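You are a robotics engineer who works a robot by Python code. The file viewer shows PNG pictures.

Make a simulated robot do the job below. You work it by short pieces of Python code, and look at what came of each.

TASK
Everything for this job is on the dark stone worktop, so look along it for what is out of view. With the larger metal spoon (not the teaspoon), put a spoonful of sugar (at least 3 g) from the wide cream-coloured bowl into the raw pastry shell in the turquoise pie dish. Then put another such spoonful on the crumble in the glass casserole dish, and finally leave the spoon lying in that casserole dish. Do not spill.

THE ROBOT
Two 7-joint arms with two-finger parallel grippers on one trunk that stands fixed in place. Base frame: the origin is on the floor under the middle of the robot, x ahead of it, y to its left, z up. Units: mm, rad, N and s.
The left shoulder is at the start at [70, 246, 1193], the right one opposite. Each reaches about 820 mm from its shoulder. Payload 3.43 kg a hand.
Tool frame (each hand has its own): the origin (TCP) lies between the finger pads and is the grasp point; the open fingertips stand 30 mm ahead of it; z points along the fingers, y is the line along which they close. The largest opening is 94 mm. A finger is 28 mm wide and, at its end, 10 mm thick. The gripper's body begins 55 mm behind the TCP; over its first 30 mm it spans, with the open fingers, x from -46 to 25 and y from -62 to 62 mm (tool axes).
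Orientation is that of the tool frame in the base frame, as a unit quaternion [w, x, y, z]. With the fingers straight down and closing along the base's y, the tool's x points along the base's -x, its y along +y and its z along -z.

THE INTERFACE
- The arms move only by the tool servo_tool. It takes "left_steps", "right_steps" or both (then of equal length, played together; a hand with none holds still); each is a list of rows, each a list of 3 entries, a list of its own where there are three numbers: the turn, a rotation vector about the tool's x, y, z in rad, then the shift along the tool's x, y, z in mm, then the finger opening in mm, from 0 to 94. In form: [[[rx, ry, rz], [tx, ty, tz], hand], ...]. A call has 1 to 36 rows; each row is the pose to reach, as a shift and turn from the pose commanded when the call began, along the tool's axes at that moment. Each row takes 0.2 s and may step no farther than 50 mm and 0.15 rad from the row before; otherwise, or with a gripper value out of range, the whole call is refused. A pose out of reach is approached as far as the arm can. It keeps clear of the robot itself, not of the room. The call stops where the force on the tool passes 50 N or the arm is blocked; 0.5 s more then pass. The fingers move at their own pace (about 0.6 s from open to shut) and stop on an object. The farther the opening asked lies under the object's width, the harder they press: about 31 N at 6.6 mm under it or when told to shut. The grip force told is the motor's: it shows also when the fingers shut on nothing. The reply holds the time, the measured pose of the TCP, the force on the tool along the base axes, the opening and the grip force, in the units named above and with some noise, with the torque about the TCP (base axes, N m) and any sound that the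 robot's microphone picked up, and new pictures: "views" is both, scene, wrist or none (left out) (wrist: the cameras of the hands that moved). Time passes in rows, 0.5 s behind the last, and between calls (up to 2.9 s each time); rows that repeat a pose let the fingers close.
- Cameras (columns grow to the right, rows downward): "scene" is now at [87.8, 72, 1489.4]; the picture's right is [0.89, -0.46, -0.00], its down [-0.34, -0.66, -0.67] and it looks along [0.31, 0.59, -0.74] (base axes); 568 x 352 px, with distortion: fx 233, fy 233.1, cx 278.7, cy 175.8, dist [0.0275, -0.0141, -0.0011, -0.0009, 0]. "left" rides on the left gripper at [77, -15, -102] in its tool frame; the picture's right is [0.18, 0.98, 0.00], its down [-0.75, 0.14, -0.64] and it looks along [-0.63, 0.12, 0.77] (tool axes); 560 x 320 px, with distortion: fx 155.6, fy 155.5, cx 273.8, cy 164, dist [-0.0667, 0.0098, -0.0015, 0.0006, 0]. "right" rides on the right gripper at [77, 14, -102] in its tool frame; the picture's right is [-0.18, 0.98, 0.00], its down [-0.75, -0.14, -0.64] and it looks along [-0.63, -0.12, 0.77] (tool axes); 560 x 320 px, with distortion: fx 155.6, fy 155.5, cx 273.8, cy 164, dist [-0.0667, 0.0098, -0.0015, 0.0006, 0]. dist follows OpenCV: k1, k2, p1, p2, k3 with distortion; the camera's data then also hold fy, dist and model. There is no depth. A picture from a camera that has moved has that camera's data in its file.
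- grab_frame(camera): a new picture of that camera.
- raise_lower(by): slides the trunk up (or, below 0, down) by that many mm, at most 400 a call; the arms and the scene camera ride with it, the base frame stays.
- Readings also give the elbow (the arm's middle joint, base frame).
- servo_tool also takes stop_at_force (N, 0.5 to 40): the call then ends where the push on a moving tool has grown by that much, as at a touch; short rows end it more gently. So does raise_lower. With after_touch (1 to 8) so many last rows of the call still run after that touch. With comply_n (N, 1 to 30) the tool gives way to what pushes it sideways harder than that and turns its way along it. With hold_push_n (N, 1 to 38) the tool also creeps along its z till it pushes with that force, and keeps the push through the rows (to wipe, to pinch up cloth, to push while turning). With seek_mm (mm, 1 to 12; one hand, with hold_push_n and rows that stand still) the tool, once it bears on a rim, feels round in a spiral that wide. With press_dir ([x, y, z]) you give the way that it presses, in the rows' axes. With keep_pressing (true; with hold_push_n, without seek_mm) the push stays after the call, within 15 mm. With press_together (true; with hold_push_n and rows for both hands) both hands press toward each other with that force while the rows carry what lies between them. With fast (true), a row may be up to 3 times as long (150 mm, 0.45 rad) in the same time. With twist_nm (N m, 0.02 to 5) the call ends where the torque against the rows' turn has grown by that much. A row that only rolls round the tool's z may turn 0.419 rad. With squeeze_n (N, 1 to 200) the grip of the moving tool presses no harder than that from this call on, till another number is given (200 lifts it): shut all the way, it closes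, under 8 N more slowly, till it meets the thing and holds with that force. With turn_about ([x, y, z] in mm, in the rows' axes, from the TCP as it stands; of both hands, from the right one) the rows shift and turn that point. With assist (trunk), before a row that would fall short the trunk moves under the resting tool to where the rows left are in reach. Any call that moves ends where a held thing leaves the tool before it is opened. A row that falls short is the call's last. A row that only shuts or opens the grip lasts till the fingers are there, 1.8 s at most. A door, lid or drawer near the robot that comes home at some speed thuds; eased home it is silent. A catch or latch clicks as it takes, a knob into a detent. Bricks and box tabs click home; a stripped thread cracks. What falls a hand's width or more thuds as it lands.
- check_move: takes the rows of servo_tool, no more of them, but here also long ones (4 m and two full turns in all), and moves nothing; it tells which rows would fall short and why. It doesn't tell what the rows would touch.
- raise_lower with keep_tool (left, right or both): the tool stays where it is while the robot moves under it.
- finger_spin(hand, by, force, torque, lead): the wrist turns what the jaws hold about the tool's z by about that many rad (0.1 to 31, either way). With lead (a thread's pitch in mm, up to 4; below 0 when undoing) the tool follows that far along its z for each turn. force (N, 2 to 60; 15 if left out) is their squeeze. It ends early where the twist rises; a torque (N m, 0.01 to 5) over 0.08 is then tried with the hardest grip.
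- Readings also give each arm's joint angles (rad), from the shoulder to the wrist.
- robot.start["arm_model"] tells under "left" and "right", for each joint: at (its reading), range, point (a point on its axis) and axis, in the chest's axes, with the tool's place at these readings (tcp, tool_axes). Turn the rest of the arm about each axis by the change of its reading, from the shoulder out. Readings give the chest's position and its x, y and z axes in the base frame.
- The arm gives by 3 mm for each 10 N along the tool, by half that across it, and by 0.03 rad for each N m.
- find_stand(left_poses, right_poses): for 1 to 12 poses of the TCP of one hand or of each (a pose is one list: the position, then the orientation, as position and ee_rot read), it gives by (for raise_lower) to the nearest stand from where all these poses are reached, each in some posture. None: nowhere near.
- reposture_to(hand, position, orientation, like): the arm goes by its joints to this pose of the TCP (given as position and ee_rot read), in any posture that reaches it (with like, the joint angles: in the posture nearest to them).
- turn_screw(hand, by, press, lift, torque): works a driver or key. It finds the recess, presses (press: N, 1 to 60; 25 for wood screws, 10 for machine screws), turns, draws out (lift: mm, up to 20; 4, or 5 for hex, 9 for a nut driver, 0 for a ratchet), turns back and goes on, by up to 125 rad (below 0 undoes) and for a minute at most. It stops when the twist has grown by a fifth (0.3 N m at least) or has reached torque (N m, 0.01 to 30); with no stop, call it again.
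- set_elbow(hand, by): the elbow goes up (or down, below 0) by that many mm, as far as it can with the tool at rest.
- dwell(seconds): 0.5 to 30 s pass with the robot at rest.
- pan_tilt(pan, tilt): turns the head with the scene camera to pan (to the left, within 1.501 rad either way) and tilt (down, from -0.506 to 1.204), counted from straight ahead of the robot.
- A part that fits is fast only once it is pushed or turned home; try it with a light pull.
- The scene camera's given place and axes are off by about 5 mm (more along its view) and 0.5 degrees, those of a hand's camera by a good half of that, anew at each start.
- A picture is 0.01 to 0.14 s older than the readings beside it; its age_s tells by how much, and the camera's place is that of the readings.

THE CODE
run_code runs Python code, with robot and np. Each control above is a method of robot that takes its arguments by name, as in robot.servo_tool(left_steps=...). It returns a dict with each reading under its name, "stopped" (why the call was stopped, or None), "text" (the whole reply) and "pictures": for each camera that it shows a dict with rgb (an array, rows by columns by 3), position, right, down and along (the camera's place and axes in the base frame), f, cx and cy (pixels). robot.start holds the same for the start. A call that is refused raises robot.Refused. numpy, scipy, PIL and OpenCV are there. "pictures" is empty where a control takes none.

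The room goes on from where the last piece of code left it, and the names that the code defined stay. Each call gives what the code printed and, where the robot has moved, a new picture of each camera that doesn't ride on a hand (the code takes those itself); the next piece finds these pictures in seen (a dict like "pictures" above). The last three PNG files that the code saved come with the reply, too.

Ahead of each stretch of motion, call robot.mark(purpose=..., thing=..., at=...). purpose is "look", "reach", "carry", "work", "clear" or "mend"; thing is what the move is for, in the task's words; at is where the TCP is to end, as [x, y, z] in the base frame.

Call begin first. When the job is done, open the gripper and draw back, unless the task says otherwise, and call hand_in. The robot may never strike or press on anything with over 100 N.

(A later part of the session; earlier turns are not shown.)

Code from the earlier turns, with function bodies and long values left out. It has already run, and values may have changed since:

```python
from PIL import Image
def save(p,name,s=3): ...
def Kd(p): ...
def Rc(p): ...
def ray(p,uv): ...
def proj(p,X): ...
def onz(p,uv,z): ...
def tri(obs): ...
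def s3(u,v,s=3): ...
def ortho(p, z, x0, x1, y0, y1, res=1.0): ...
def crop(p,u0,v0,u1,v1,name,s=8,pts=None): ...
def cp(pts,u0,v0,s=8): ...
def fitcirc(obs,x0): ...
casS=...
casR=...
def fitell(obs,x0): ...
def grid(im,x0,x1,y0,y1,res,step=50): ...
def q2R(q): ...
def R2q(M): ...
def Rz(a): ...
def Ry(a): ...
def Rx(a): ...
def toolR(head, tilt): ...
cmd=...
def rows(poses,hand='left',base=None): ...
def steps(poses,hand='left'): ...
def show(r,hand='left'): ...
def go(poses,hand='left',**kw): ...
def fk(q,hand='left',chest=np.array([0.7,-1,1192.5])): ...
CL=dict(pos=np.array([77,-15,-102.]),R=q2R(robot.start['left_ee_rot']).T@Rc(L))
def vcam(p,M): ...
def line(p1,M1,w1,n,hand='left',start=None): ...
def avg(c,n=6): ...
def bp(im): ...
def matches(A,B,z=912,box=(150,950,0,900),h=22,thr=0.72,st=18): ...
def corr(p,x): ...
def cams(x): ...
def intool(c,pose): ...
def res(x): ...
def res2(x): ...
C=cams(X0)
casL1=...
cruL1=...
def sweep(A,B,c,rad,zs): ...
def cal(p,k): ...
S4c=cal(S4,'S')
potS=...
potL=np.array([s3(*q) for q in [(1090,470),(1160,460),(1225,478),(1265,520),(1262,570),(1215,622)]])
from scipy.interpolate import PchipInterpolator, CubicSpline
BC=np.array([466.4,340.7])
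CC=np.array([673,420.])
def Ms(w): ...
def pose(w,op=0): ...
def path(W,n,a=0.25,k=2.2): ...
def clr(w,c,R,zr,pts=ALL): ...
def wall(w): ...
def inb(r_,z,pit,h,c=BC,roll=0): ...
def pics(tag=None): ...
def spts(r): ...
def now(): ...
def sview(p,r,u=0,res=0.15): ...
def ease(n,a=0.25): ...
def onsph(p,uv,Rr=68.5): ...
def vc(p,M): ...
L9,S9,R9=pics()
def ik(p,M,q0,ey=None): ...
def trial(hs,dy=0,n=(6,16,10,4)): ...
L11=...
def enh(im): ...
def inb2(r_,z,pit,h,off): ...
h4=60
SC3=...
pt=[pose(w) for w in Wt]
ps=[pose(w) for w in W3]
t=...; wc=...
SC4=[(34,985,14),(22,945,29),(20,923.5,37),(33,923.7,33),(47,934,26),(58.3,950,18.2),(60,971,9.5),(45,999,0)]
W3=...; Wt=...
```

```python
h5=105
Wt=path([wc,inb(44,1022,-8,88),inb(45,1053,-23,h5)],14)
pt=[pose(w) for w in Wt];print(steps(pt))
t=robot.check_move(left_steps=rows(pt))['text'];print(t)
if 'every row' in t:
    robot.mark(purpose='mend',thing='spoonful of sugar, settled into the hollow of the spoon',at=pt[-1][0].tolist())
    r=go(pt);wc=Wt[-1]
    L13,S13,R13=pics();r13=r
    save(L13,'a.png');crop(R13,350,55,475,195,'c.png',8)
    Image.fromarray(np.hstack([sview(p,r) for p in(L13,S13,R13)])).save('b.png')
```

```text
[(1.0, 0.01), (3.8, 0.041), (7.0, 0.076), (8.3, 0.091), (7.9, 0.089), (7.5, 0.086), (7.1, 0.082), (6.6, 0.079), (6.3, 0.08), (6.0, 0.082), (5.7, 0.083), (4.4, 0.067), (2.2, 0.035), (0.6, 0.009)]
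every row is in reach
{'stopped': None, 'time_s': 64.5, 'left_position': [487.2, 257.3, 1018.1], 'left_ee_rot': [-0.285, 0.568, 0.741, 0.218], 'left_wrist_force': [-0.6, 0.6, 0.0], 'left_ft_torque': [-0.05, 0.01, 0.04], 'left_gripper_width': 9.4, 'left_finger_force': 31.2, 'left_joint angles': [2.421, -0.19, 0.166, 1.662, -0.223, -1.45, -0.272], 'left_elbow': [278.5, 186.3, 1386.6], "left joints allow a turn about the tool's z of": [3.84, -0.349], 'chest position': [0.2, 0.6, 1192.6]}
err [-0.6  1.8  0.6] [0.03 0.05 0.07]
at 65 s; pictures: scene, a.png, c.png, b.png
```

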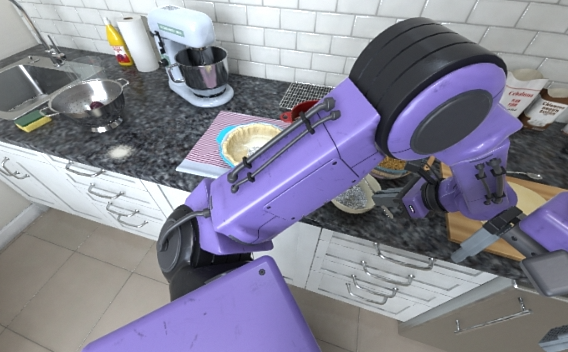

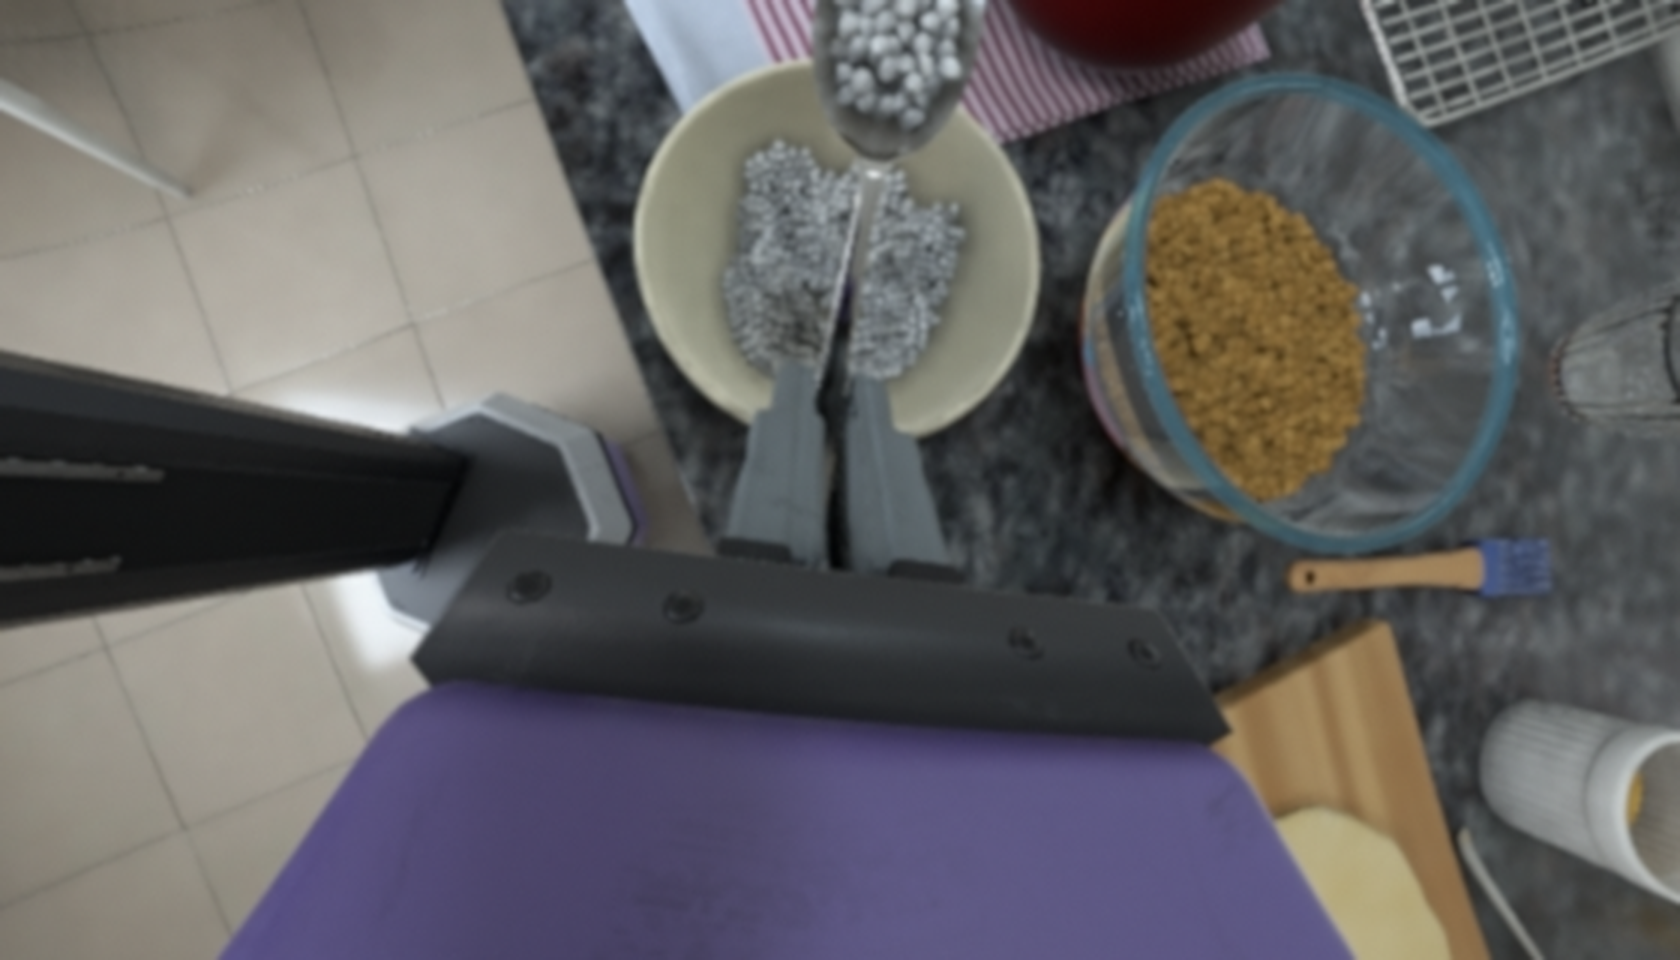

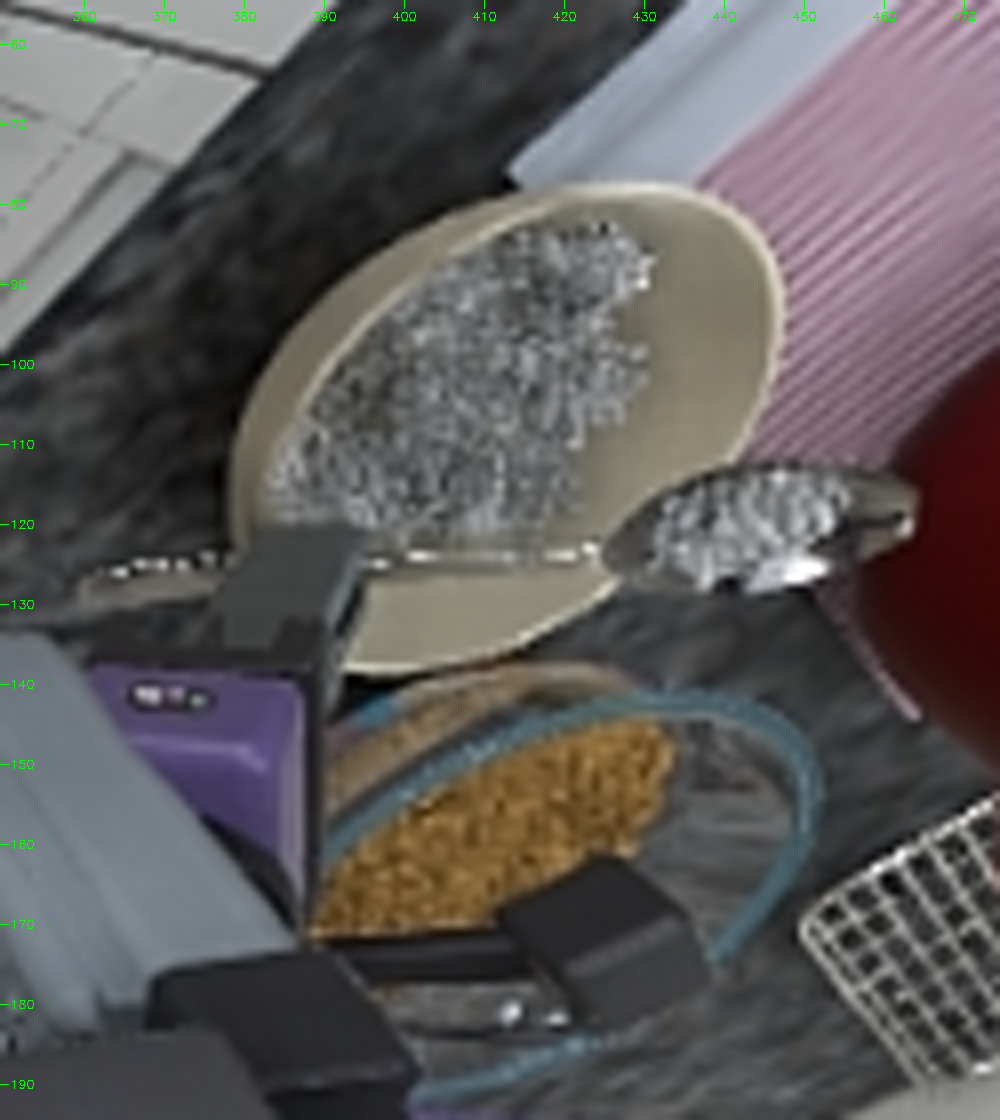

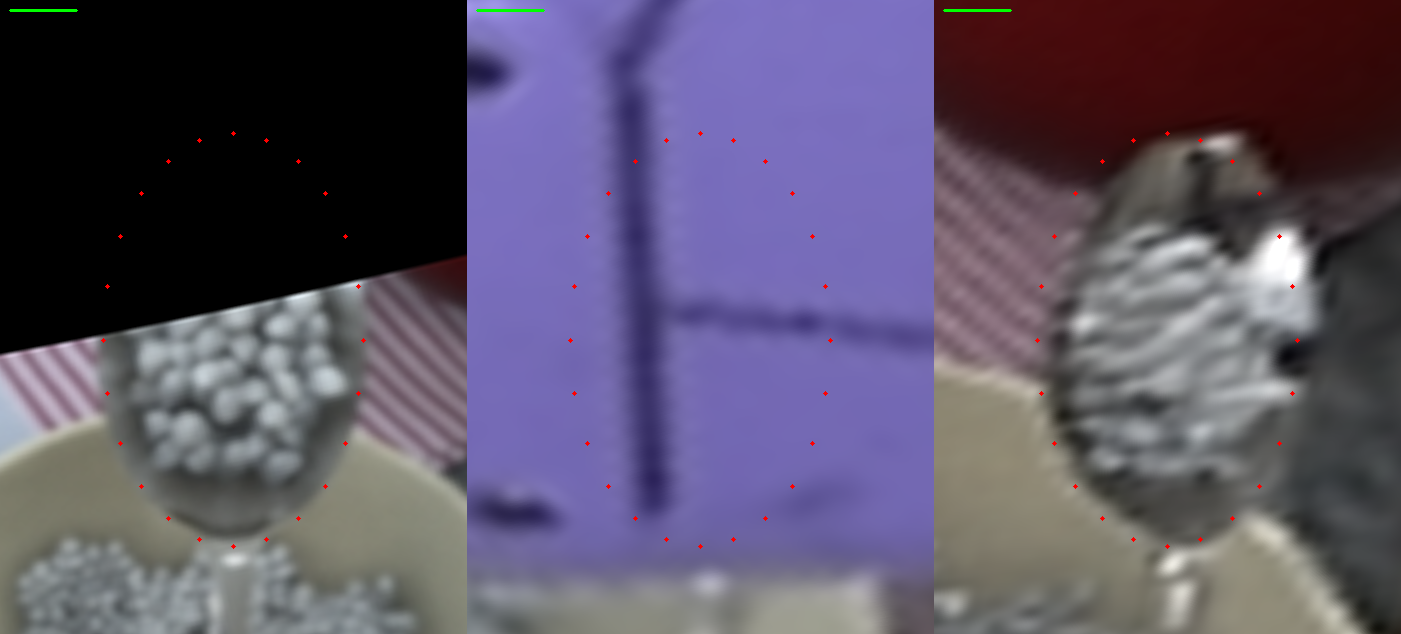

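```python
e=(np.array(r['left_position'])+now()[0])/2-cmd['left'][0];print(e)
cmd['left'][0]=cmd['left'][0]+0.3*e
SC4=[(30,1000,2),(12,958,22),(15,937,30),(34,924.9,32.6),(47.5,934.5,26),(58.5,950,18.2),(60,971,9.5),(45,999,0)]
Wa=np.array([wc]+[inb(*q,h5) for q in SC4])
# time stamps (rows) for the waypoints: brisk in the air, slow in the sugar
tt=np.array([0,6,11,15,20,24,28,31.5,36])
sp_=PchipInterpolator(np.r_[-1,tt,37],np.vstack([Wa[0],Wa,Wa[-1]]))
W3=sp_(np.arange(1,37));ps=[pose(w) for w in W3]
print([(s_,round(clr(w,BC,73.5,975)-2,1).item(),round(float(wall(w)),1)) for w,s_ in zip(W3,steps(ps))])
t=robot.check_move(left_steps=rows(ps))['text'];print(t)
ok=min(clr(w,BC,73.5,975)-2 for w in W3)>2.5 and min(wall(w) for w in W3)>2.3
if 'every row' in t and ok:
    robot.mark(purpose='mend',thing='spoonful of sugar, topped up',at=ps[-1][0].tolist())
    r=go(ps,stop_at_force=6);wc=W3[-1]
    L14,S14,R14=pics();r14=r
    save(L14,'a.png');crop(R14,350,55,475,195,'c.png',8)
    Image.fromarray(np.hstack([sview(p,r) for p in(L14,S14,R14)])).save('b.png')
```

```text
[-0.3306617   0.99050254  0.86442417]
[((1.8, 0.022), 11.7, 99.0), ((3.6, 0.059), 15.5, 99.0), ((4.5, 0.083), 18.8, 99.0), ((4.1, 0.095), 20.6, 99.0), ((3.1, 0.095), 21.3, 99.0), ((2.1, 0.082), 20.8, 99.0), ((2.0, 0.075), 19.9, 99.0), ((2.0, 0.078), 18.4, 50.1), ((1.2, 0.075), 16.2, 37.5), ((0.5, 0.067), 13.6, 30.8), ((2.2, 0.054), 11.1, 27.2), ((3.6, 0.045), 8.9, 26.1), ((3.9, 0.041), 7.3, 27.4), ((3.8, 0.033), 6.0, 27.2), ((3.4, 0.021), 4.8, 23.1), ((3.9, 0.014), 3.8, 19.1), ((5.1, 0.012), 3.4, 14.8), ((5.6, 0.01), 3.6, 10.4), ((5.3, 0.007), 4.6, 6.7), ((4.3, 0.002), 5.7, 4.0), ((2.5, 0.012), 6.5, 2.9), ((1.2, 0.03), 6.4, 2.9), ((1.0, 0.038), 5.7, 3.2), ((0.9, 0.036), 4.9, 3.3), ((1.0, 0.032), 5.0, 3.1), ((1.0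, 0.033), 4.4, 2.8), ((0.5, 0.035), 4.0, 2.9), ((0.8, 0.037), 3.7, 3.8), ((1.8, 0.041), 3.7, 5.6), ((1.9, 0.045), 3.9, 7.4), ((1.9, 0.045), 4.4, 8.9), ((2.4, 0.042), 5.4, 10.5), ((5.3, 0.048), 8.1, 23.5), ((6.4, 0.047), 10.5, 99.0), ((5.4, 0.035), 12.8, 99.0), ((2.2, 0.014), 13.8, 99.0)]
every row is in reach
{'stopped': None, 'time_s': 72.6, 'left_position': [490.1, 251.9, 1017.3], 'left_ee_rot': [-0.13, 0.601, 0.782, 0.1], 'left_wrist_force': [0.3, 0.2, -0.1], 'left_ft_torque': [-0.03, -0.02, 0.01], 'left_gripper_width': 9.4, 'left_finger_force': 30.4, 'left_joint angles': [2.538, 0.089, 0.211, 1.789, -0.281, -1.171, -0.463], 'left_elbow': [259.4, 266.6, 1413.0], "left joints allow a turn about the tool's z of": [3.84, -1.396], 'chest position': [0.1, 0.5, 1192.2]}
err [ 1.4 -0.3 -0.9] [-0.11 -0.04 -0.09]
at 73 s; pictures: scene, a.png, c.png, b.png
```

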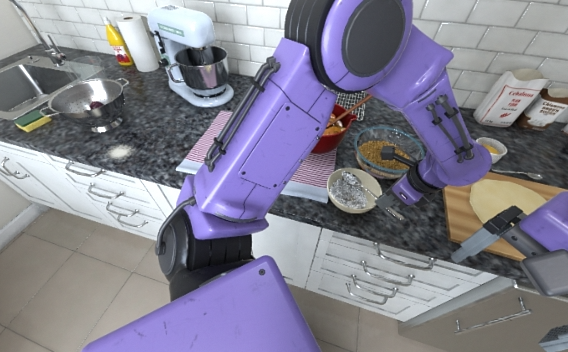

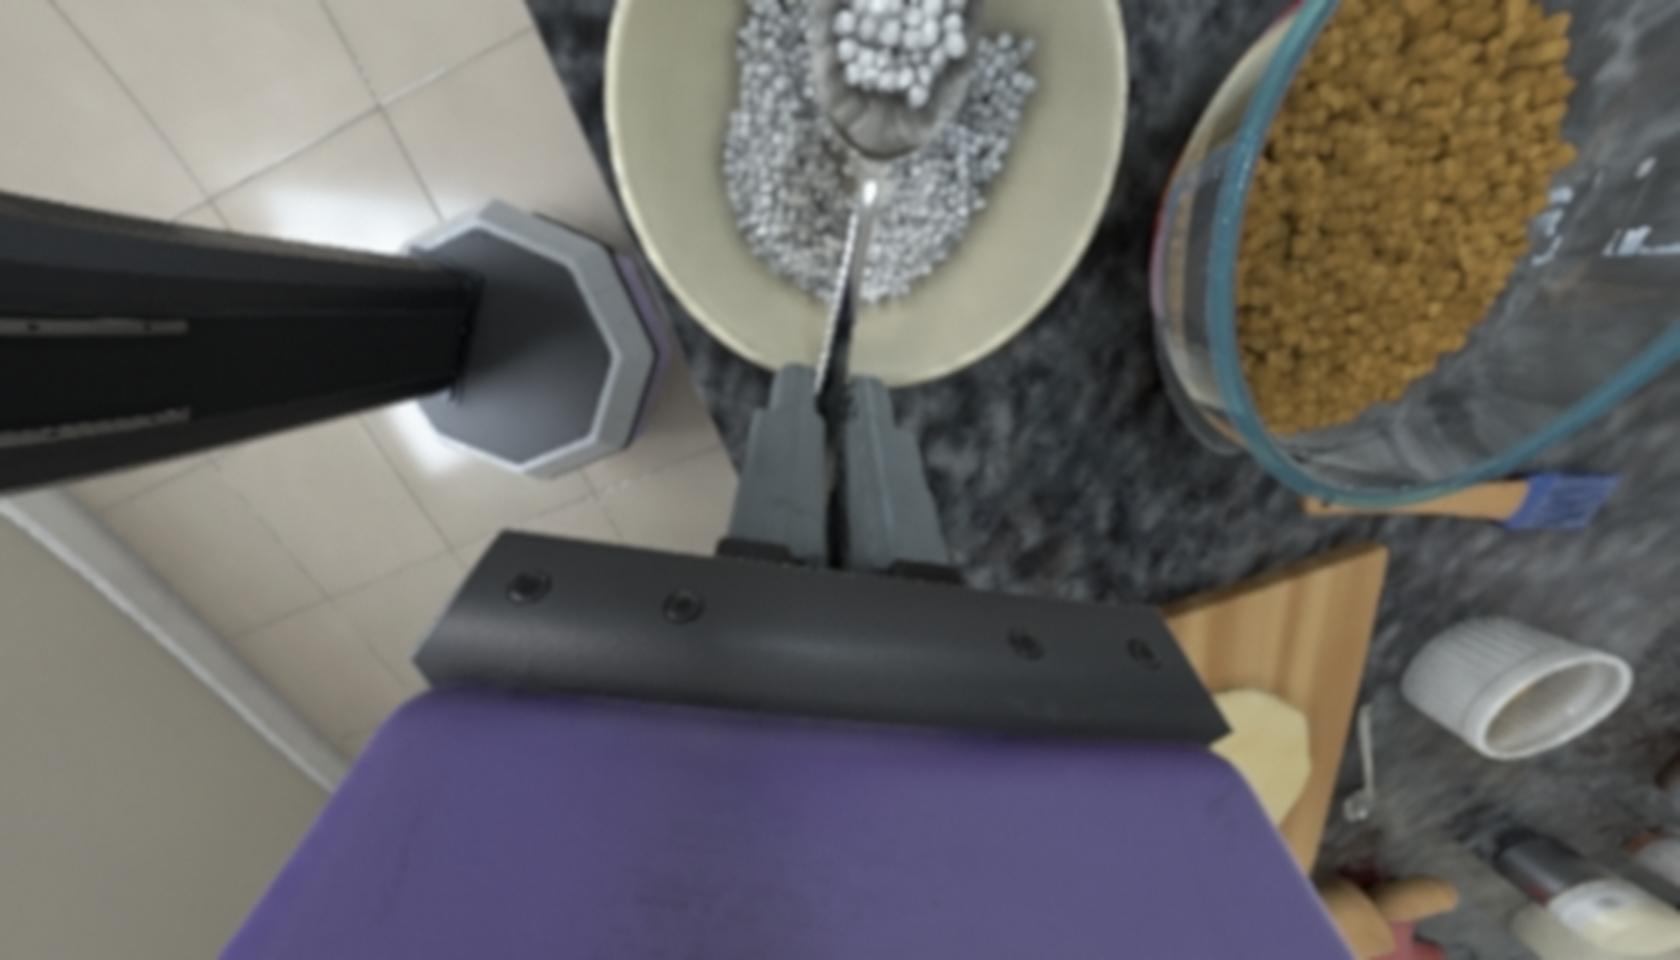

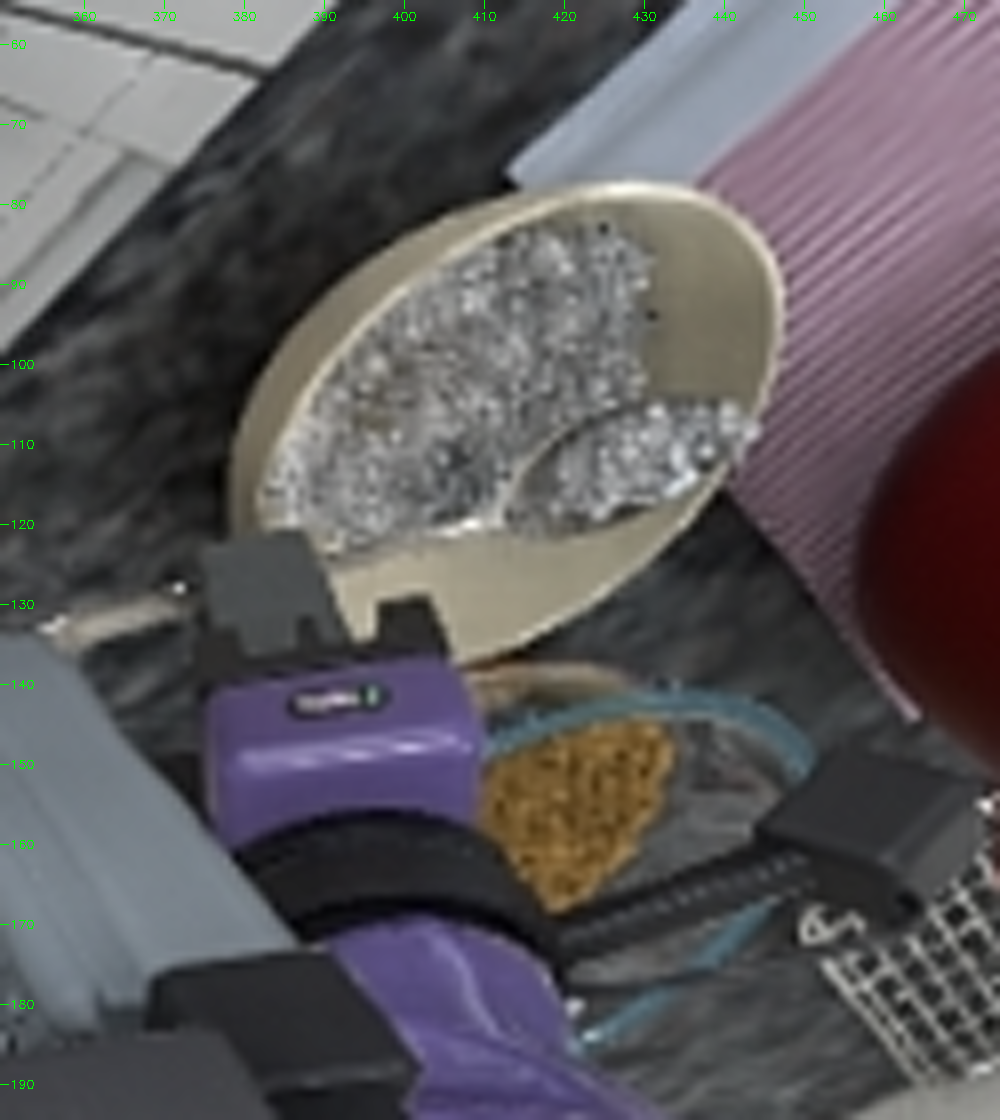

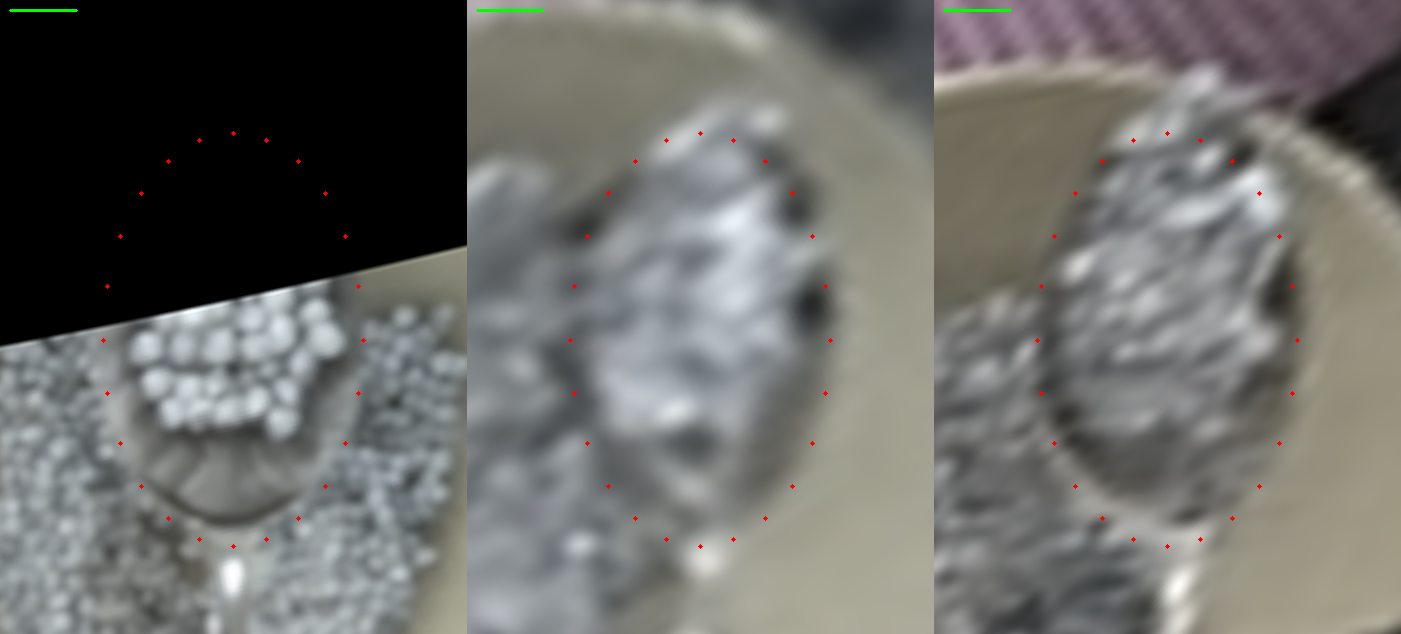

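```python
casL13=np.array([s3(*q) for q in [(1132,280),(1140,195),(1180,125),(1240,88),(1310,83),(1380,115),(1450,180),(1495,260),(1508,350),(1490,440),(1440,510),(1370,543),(1300,538),(1230,492),(1180,425),(1145,350)]])
print('cass',fitcirc([(C['S'],casS),(C['R'],casR),(C['L1'],casL1),(L13,casL13)],[680,420,970,105]))
W4=path([wc,[485,391,1009,101,-2,0],[600,418,1009,87,-2,0],[648,437,1003,80,1,0]],22,a=0.35)
W5=path([W4[-1],[648,440,975,80,20,-3],[645,434,952,80,42,-12],[641,424,951,80,63,-25]],14)
ps=[pose(w) for w in W4]
print([(s_,round(clr(w,BC,73.5,977)),round(clr(w,CC,105,980))) for w,s_ in zip(np.vstack([W4,W5]),steps(ps+[pose(w) for w in W5]))])
t=robot.check_move(left_steps=rows(ps+[pose(w) for w in W5]))['text'];print(t)
if 'every row' in t:
    robot.mark(purpose='carry',thing='spoonful of sugar to the crumble in the glass casserole dish',at=ps[-1][0].tolist())
    r=go(ps);wc=W4[-1]
    L15,S15,R15=pics();r15=r
    save(L15,'a.png');crop(S15,310,110,460,245,'c.png',7)
    Image.fromarray(np.hstack([sview(p,r) for p in(L15,S15,R15)])).save('b.png')
```

```text
cass (array([670.7, 417.4, 979.8, 104.6]), np.float64(2.04))
[((0.5, 0.002), 14, 97), ((1.3, 0.005), 14, 96), ((2.6, 0.01), 15, 93), ((4.3, 0.016), 17, 88), ((6.0, 0.022), 19, 81), ((7.6, 0.025), 20, 72), ((9.0, 0.027), 20, 62), ((9.9, 0.028), 21, 50), ((10.2, 0.028), 18, 40), ((10.3, 0.028), 19, 30), ((10.4, 0.028), 23, 21), ((10.3, 0.029), 30, 16), ((10.2, 0.029), 39, 15), ((10.1, 0.03), 45, 18), ((9.8, 0.031), 52, 23), ((9.4, 0.031), 58, 21), ((8.2, 0.029), 64, 20), ((6.6, 0.024), 68, 19), ((4.7, 0.017), 71, 18), ((2.9, 0.011), 72, 18), ((1.4, 0.005), 73, 17), ((0.6, 0.002), 74, 17), ((0.6, 0.011), 74, 18), ((2.5, 0.042), 74, 19), ((5.1, 0.081), 75, 21), ((7.0, 0.101), 76, 24), ((7.9, 0.104), 78, 27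), ((7.7, 0.107), 80, 31), ((7.6, 0.111), 82, 34), ((8.7, 0.114), 84, 38), ((11.0, 0.114), 88, 46), ((11.5, 0.117), 93, 50), ((10.9, 0.119), 93, 50), ((8.5, 0.098), 93, 49), ((4.3, 0.052), 92, 49), ((1.1, 0.013), 92, 49)]
every row is in reach
{'stopped': None, 'time_s': 77.4, 'left_position': [622.3, 303.5, 1023.5], 'left_ee_rot': [-0.099, 0.756, 0.635, 0.12], 'left_wrist_force': [0.4, 0.0, 0.1], 'left_ft_torque': [-0.05, 0.03, -0.01], 'left_gripper_width': 9.5, 'left_finger_force': 30.8, 'left_joint angles': [2.232, 0.211, 0.279, 1.239, -0.393, -1.295, -0.998], 'left_elbow': [309.8, 298.3, 1345.2], "left joints allow a turn about the tool's z of": [2.269, -4.189], 'chest position': [0.1, 0.6, 1192.2]}
err [-0.7  0.  -1.1] [-0.12 -0.14  0.03]
at 77 s; pictures: scene, a.png, c.png, b.png
```

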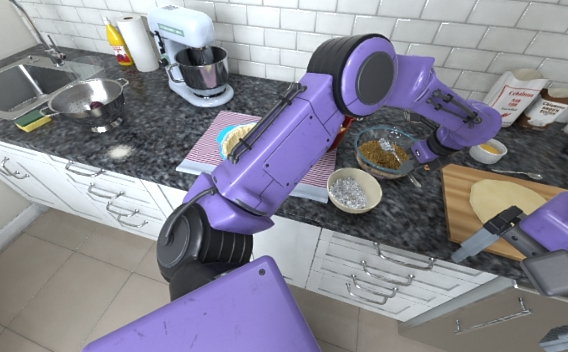

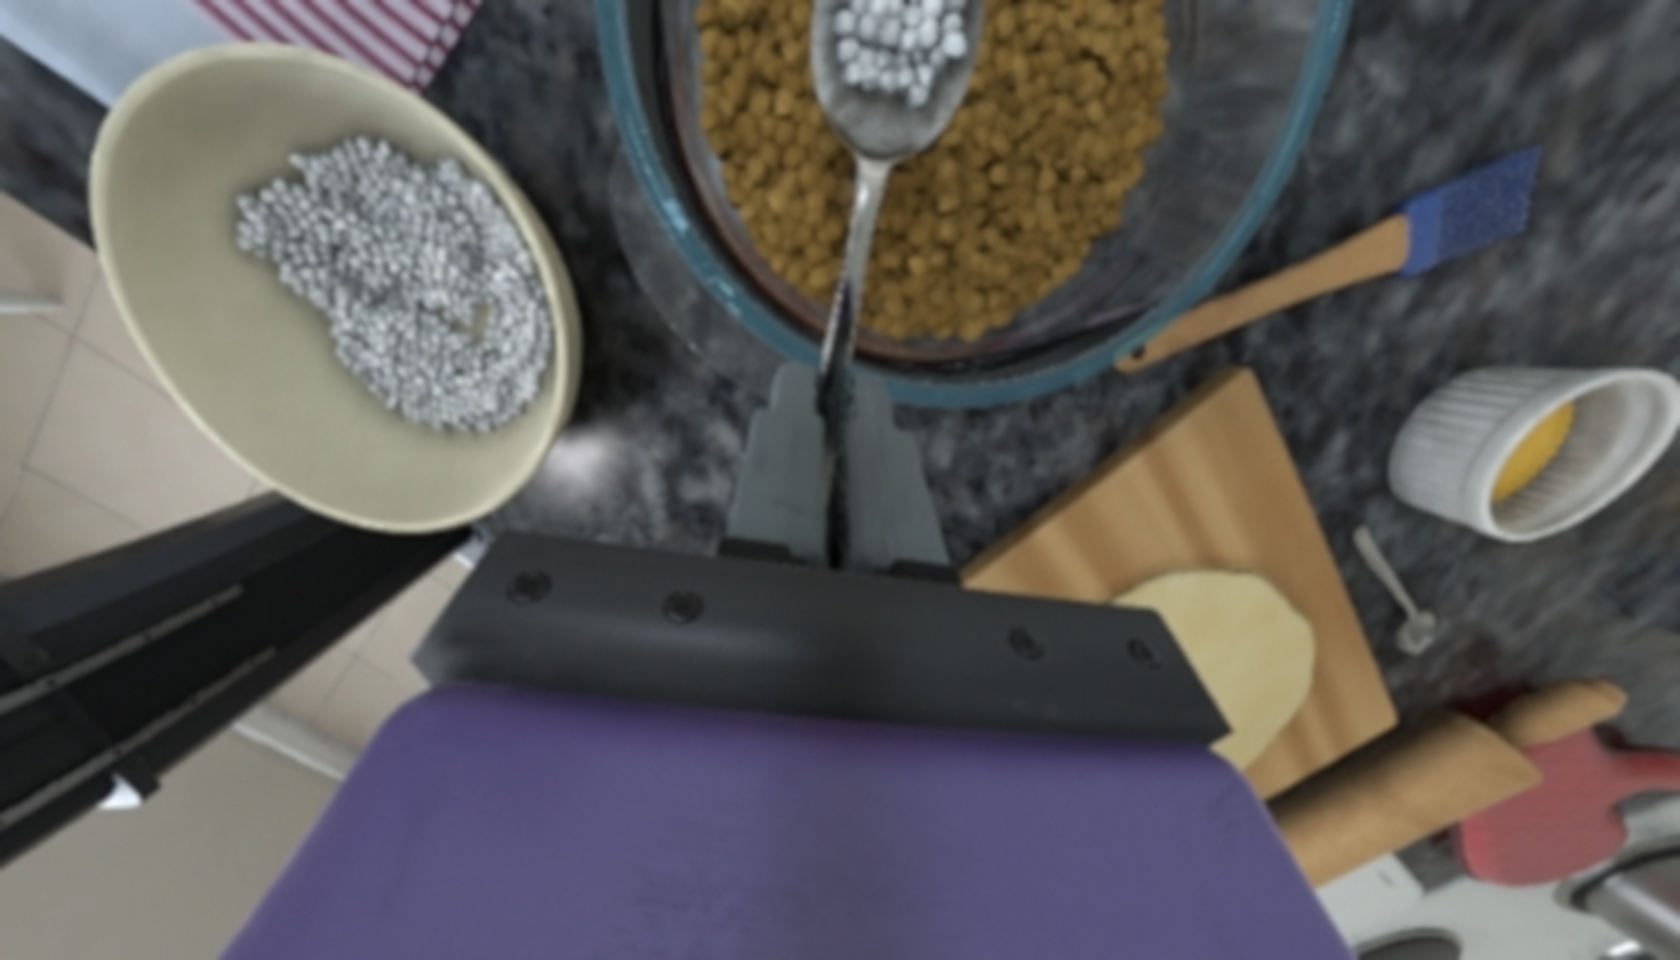

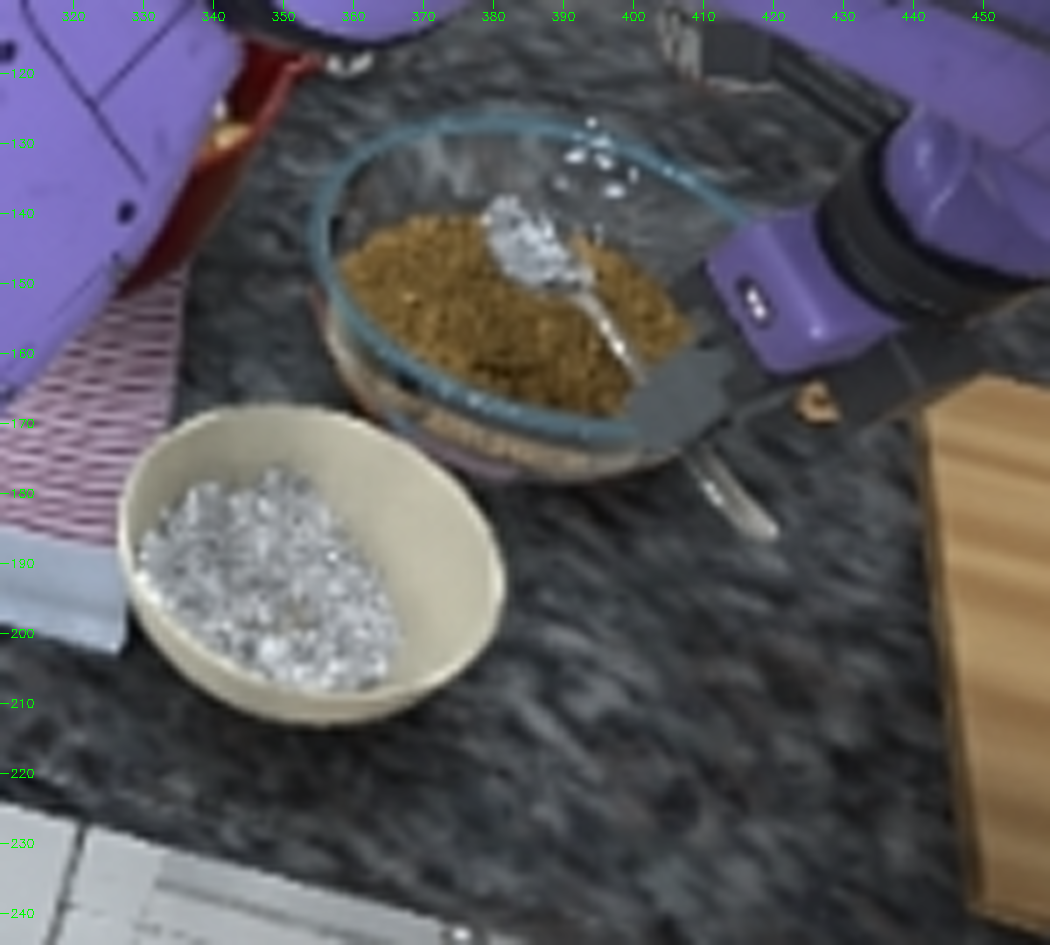

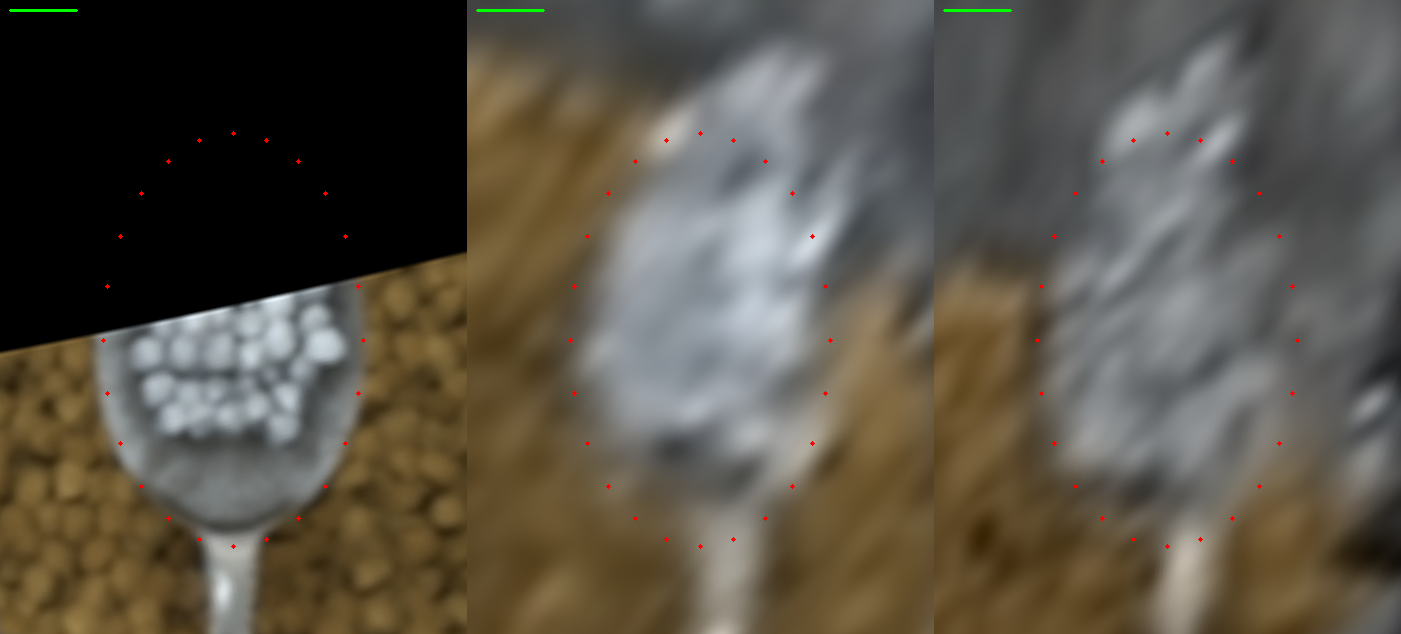

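```python
potL9=np.array([s3(*q) for q in [(1205,30),(1180,150),(1182,270),(1215,370),(1280,430),(1360,449),(1450,428),(1530,385)]])
pot,_=fitcirc([(S4c,potS),(C['L'],potL),(L9,potL9)],[520,600,1030,95]);print('pot',pot,_)
casL15=np.array([s3(*q) for q in [(608,10),(625,110),(670,210),(730,300),(800,355),(920,390),(1000,388),(1080,365),(1180,298),(1250,210),(1305,110),(1338,10)]])
print('cass',fitcirc([(C['L1'],casL1),(L13,casL13),(L15,casL15)],[680,420,970,105]))
for c in((645,400),(690,400),(700,470)): print(c,sweep(C['L1'],L15 if c[1]<420 else L14,c,20,np.arange(915,950)))
W5=path([W4[-1],[648,440,975,80,20,-3],[645,434,951,80,42,-11],[641,424,950,80,66,-24]],17)
ps=[pose(w) for w in W5]
cc=np.array([p+M@CL['pos'] for p,M,_ in ps]);dc=np.hypot(np.linalg.norm(cc[:,:2]-pot[:2],axis=1)-pot[3],cc[:,2]-pot[2]);print(dc.round())
t=robot.check_move(left_steps=rows(ps))['text'];print(t)
if 'every row' in t and dc.min()>50:
    robot.mark(purpose='work',thing='spoonful of sugar onto the crumble',at=ps[-1][0].tolist())
    r=go(ps);wc=W5[-1]
    L16,S16,R16=pics();r16=r
    save(L16,'a.png');crop(S16,310,100,460,235,'b.png',7);crop(R16,365,120,485,220,'c.png',8)
```

```text
pot [ 525.7  608.3 1028.7  100.3] 2.18
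cass (array([671.1, 417.6, 980.4, 104.2]), np.float64(1.67))
(645, 400) (np.int64(949), np.float64(0.19))
(690, 400) (np.int64(936), np.float64(0.55))
(700, 470) (np.int64(941), np.float64(0.58))
[210. 206. 199. 189. 178. 166. 153. 139. 126. 113. 102.  92.  81.  71.  64.  61.  60.]
every row is in reach
{'stopped': None, 'time_s': 81.3, 'left_position': [624.5, 386.8, 1082.4], 'left_ee_rot': [0.369, 0.596, 0.684, -0.199], 'left_wrist_force': [0.5, -0.9, -0.1], 'left_ft_torque': [0.03, 0.01, 0.02], 'left_gripper_width': 9.4, 'left_finger_force': 31.3, 'left_joint angles': [2.086, 0.909, 0.654, 1.016, 0.281, -1.454, -1.388], 'left_elbow': [249.0, 463.9, 1263.4], "left joints allow a turn about the tool's z of": [1.745, -4.712], 'chest position': [-0.1, 0.8, 1192.2]}
err [-0.6  0.5  1.1] [-0.   -0.14  0.13]
at 82 s; pictures: scene, a.png, b.png, c.png
```

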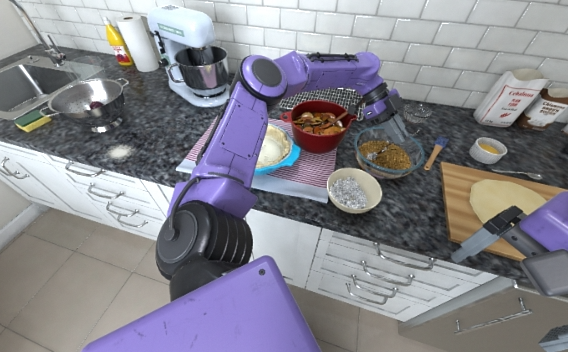

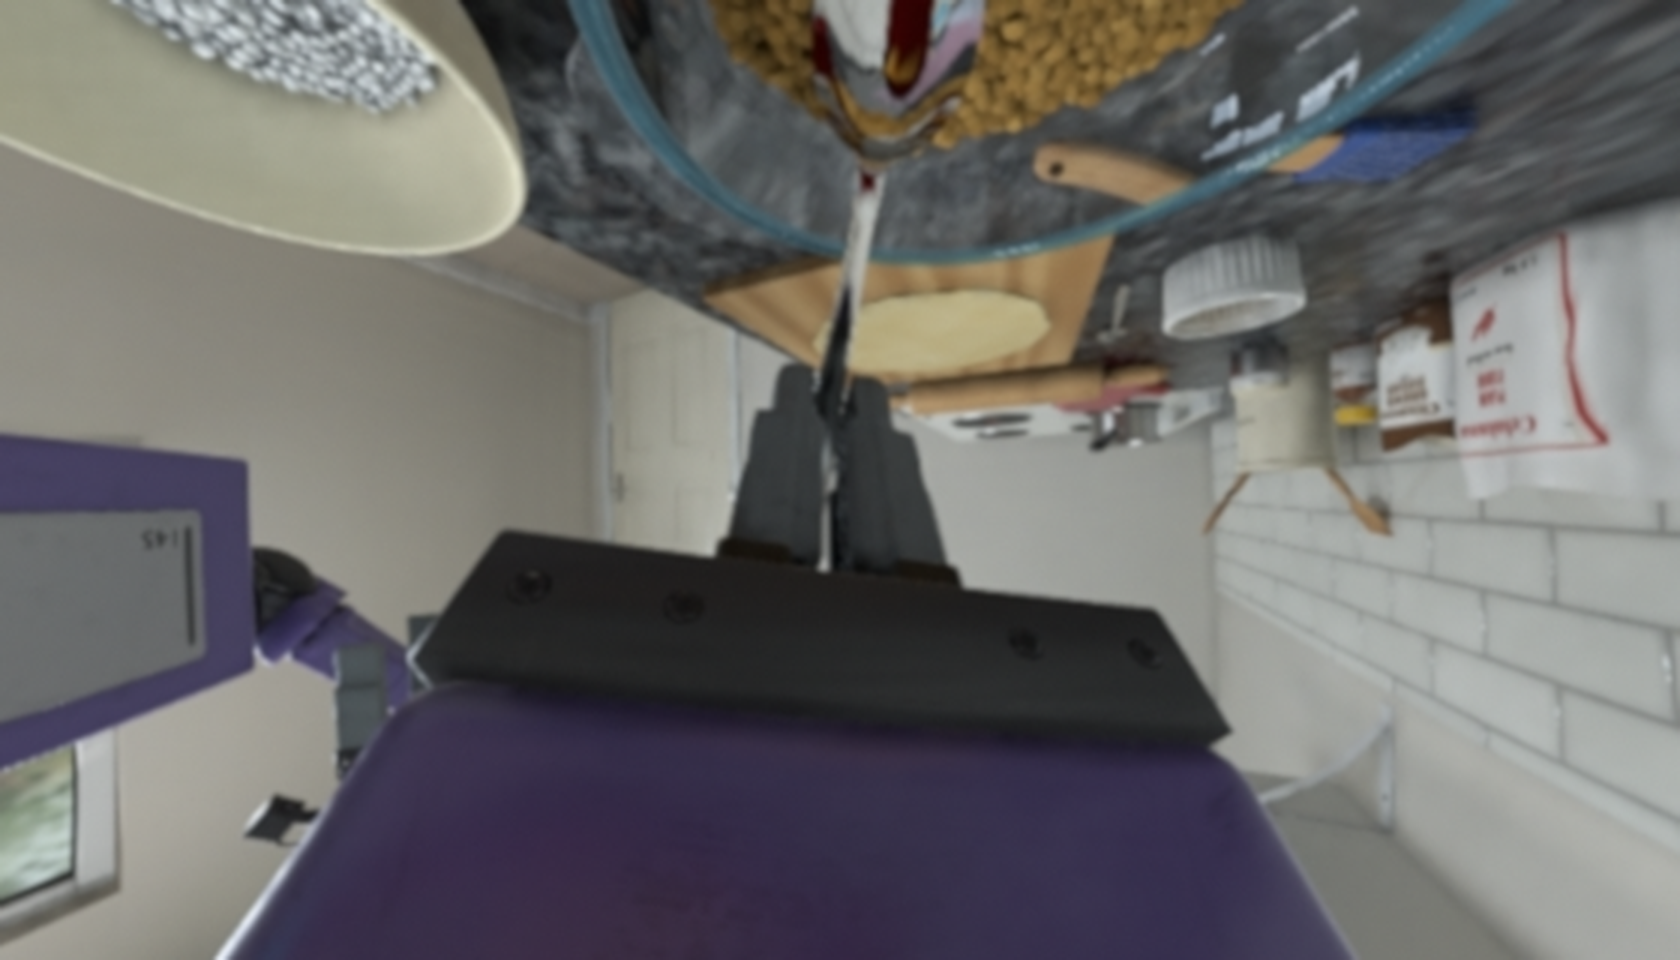

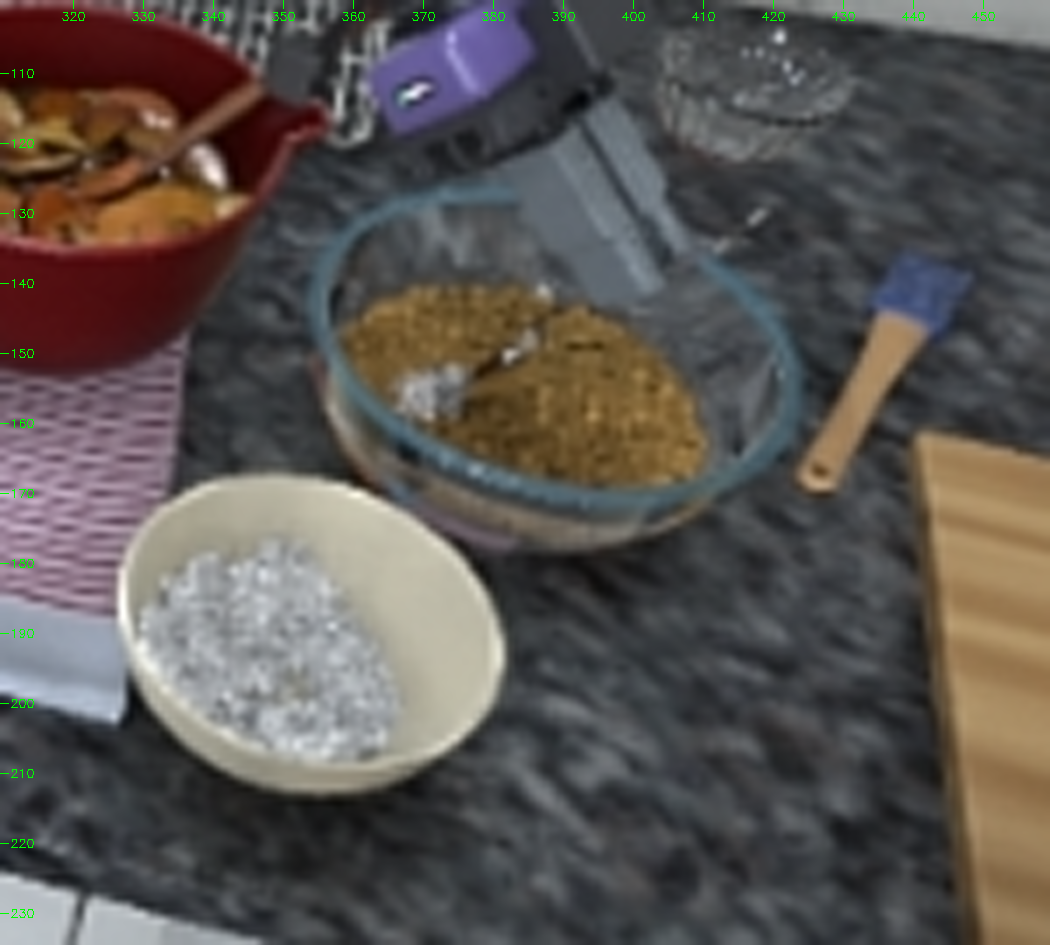

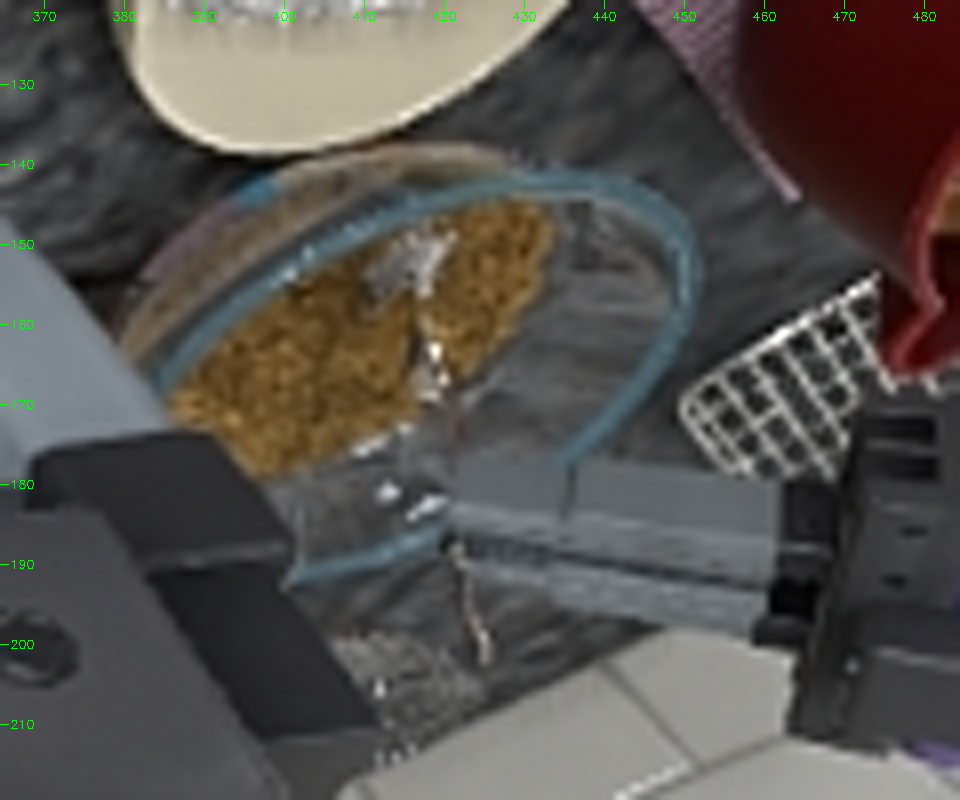

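```python
CC=np.array([671,417.6])
for c in((671,418),(690,450),(703,470),(715,455),(680,470),(640,380)):
    print(c,[tuple(map(float,sweep(a,b,c,15,np.arange(915,952)))) for a,b in((C['L1'],L13),(L11,L13),(L9,L13),(L9,C['L1']),(L11,L14),(C['L1'],L11))])
cruL13=np.array([s3(*q) for q in [(1160,200),(1220,180),(1275,200),(1325,240),(1358,300),(1366,370),(1355,425),(1320,475),(1270,498)]])
cruL15=np.array([s3(*q) for q in [(698,20),(700,110),(735,205),(790,280),(900,338),(975,338),(1060,280),(1120,215),(1162,130),(1168,30)]])
print('crumble',fitcirc([(C['L1'],cruL1),(L13,cruL13),(L15,cruL15)],[680,420,930,85]))
inL15=np.array([s3(*q) for q in [(620,10),(640,110),(685,205),(745,290),(810,342),(920,375),(1000,375),(1075,352),(1170,287),(1238,200),(1292,100),(1322,10)]])
print(np.linalg.norm(onz(L15,inL15,979)[:,:2]-CC,axis=1).round())
box=(550,790,300,540)
Image.fromarray(np.hstack([grid(ortho(p,936,*box,res=0.33),*box,0.33,20) for p in (L15,S16)])).save('a.png')
```

```text
(671, 418) [(935.0, 0.58), (941.0, 0.77), (938.0, 0.42), (940.0, 0.6), (948.0, 0.73), (934.0, 0.53)]
(690, 450) [(937.0, 0.46), (936.0, 0.78), (940.0, 0.35), (940.0, 0.51), (940.0, 0.82), (940.0, 0.57)]
(703, 470) [(937.0, 0.49), (937.0, 0.8), (939.0, 0.36), (940.0, 0.42), (940.0, 0.77), (937.0, 0.45)]
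(715, 455) [(935.0, 0.51), (935.0, 0.67), (939.0, 0.42), (941.0, 0.53), (950.0, 0.77), (940.0, 0.57)]
(680, 470) [(939.0, 0.55), (937.0, 0.79), (949.0, 0.32), (941.0, 0.35), (939.0, 0.74), (938.0, 0.52)]
(640, 380) [(941.0, 0.44), (942.0, 0.76), (943.0, 0.45), (944.0, 0.65), (942.0, 0.82), (942.0, 0.56)]
crumble (array([669.6, 417.5, 938.7,  85.8]), np.float64(1.91))
[101. 100.  99.  99. 100.  98.  98.  98.  98.  98. 101. 102.]
at 82 s; pictures: a.png
```

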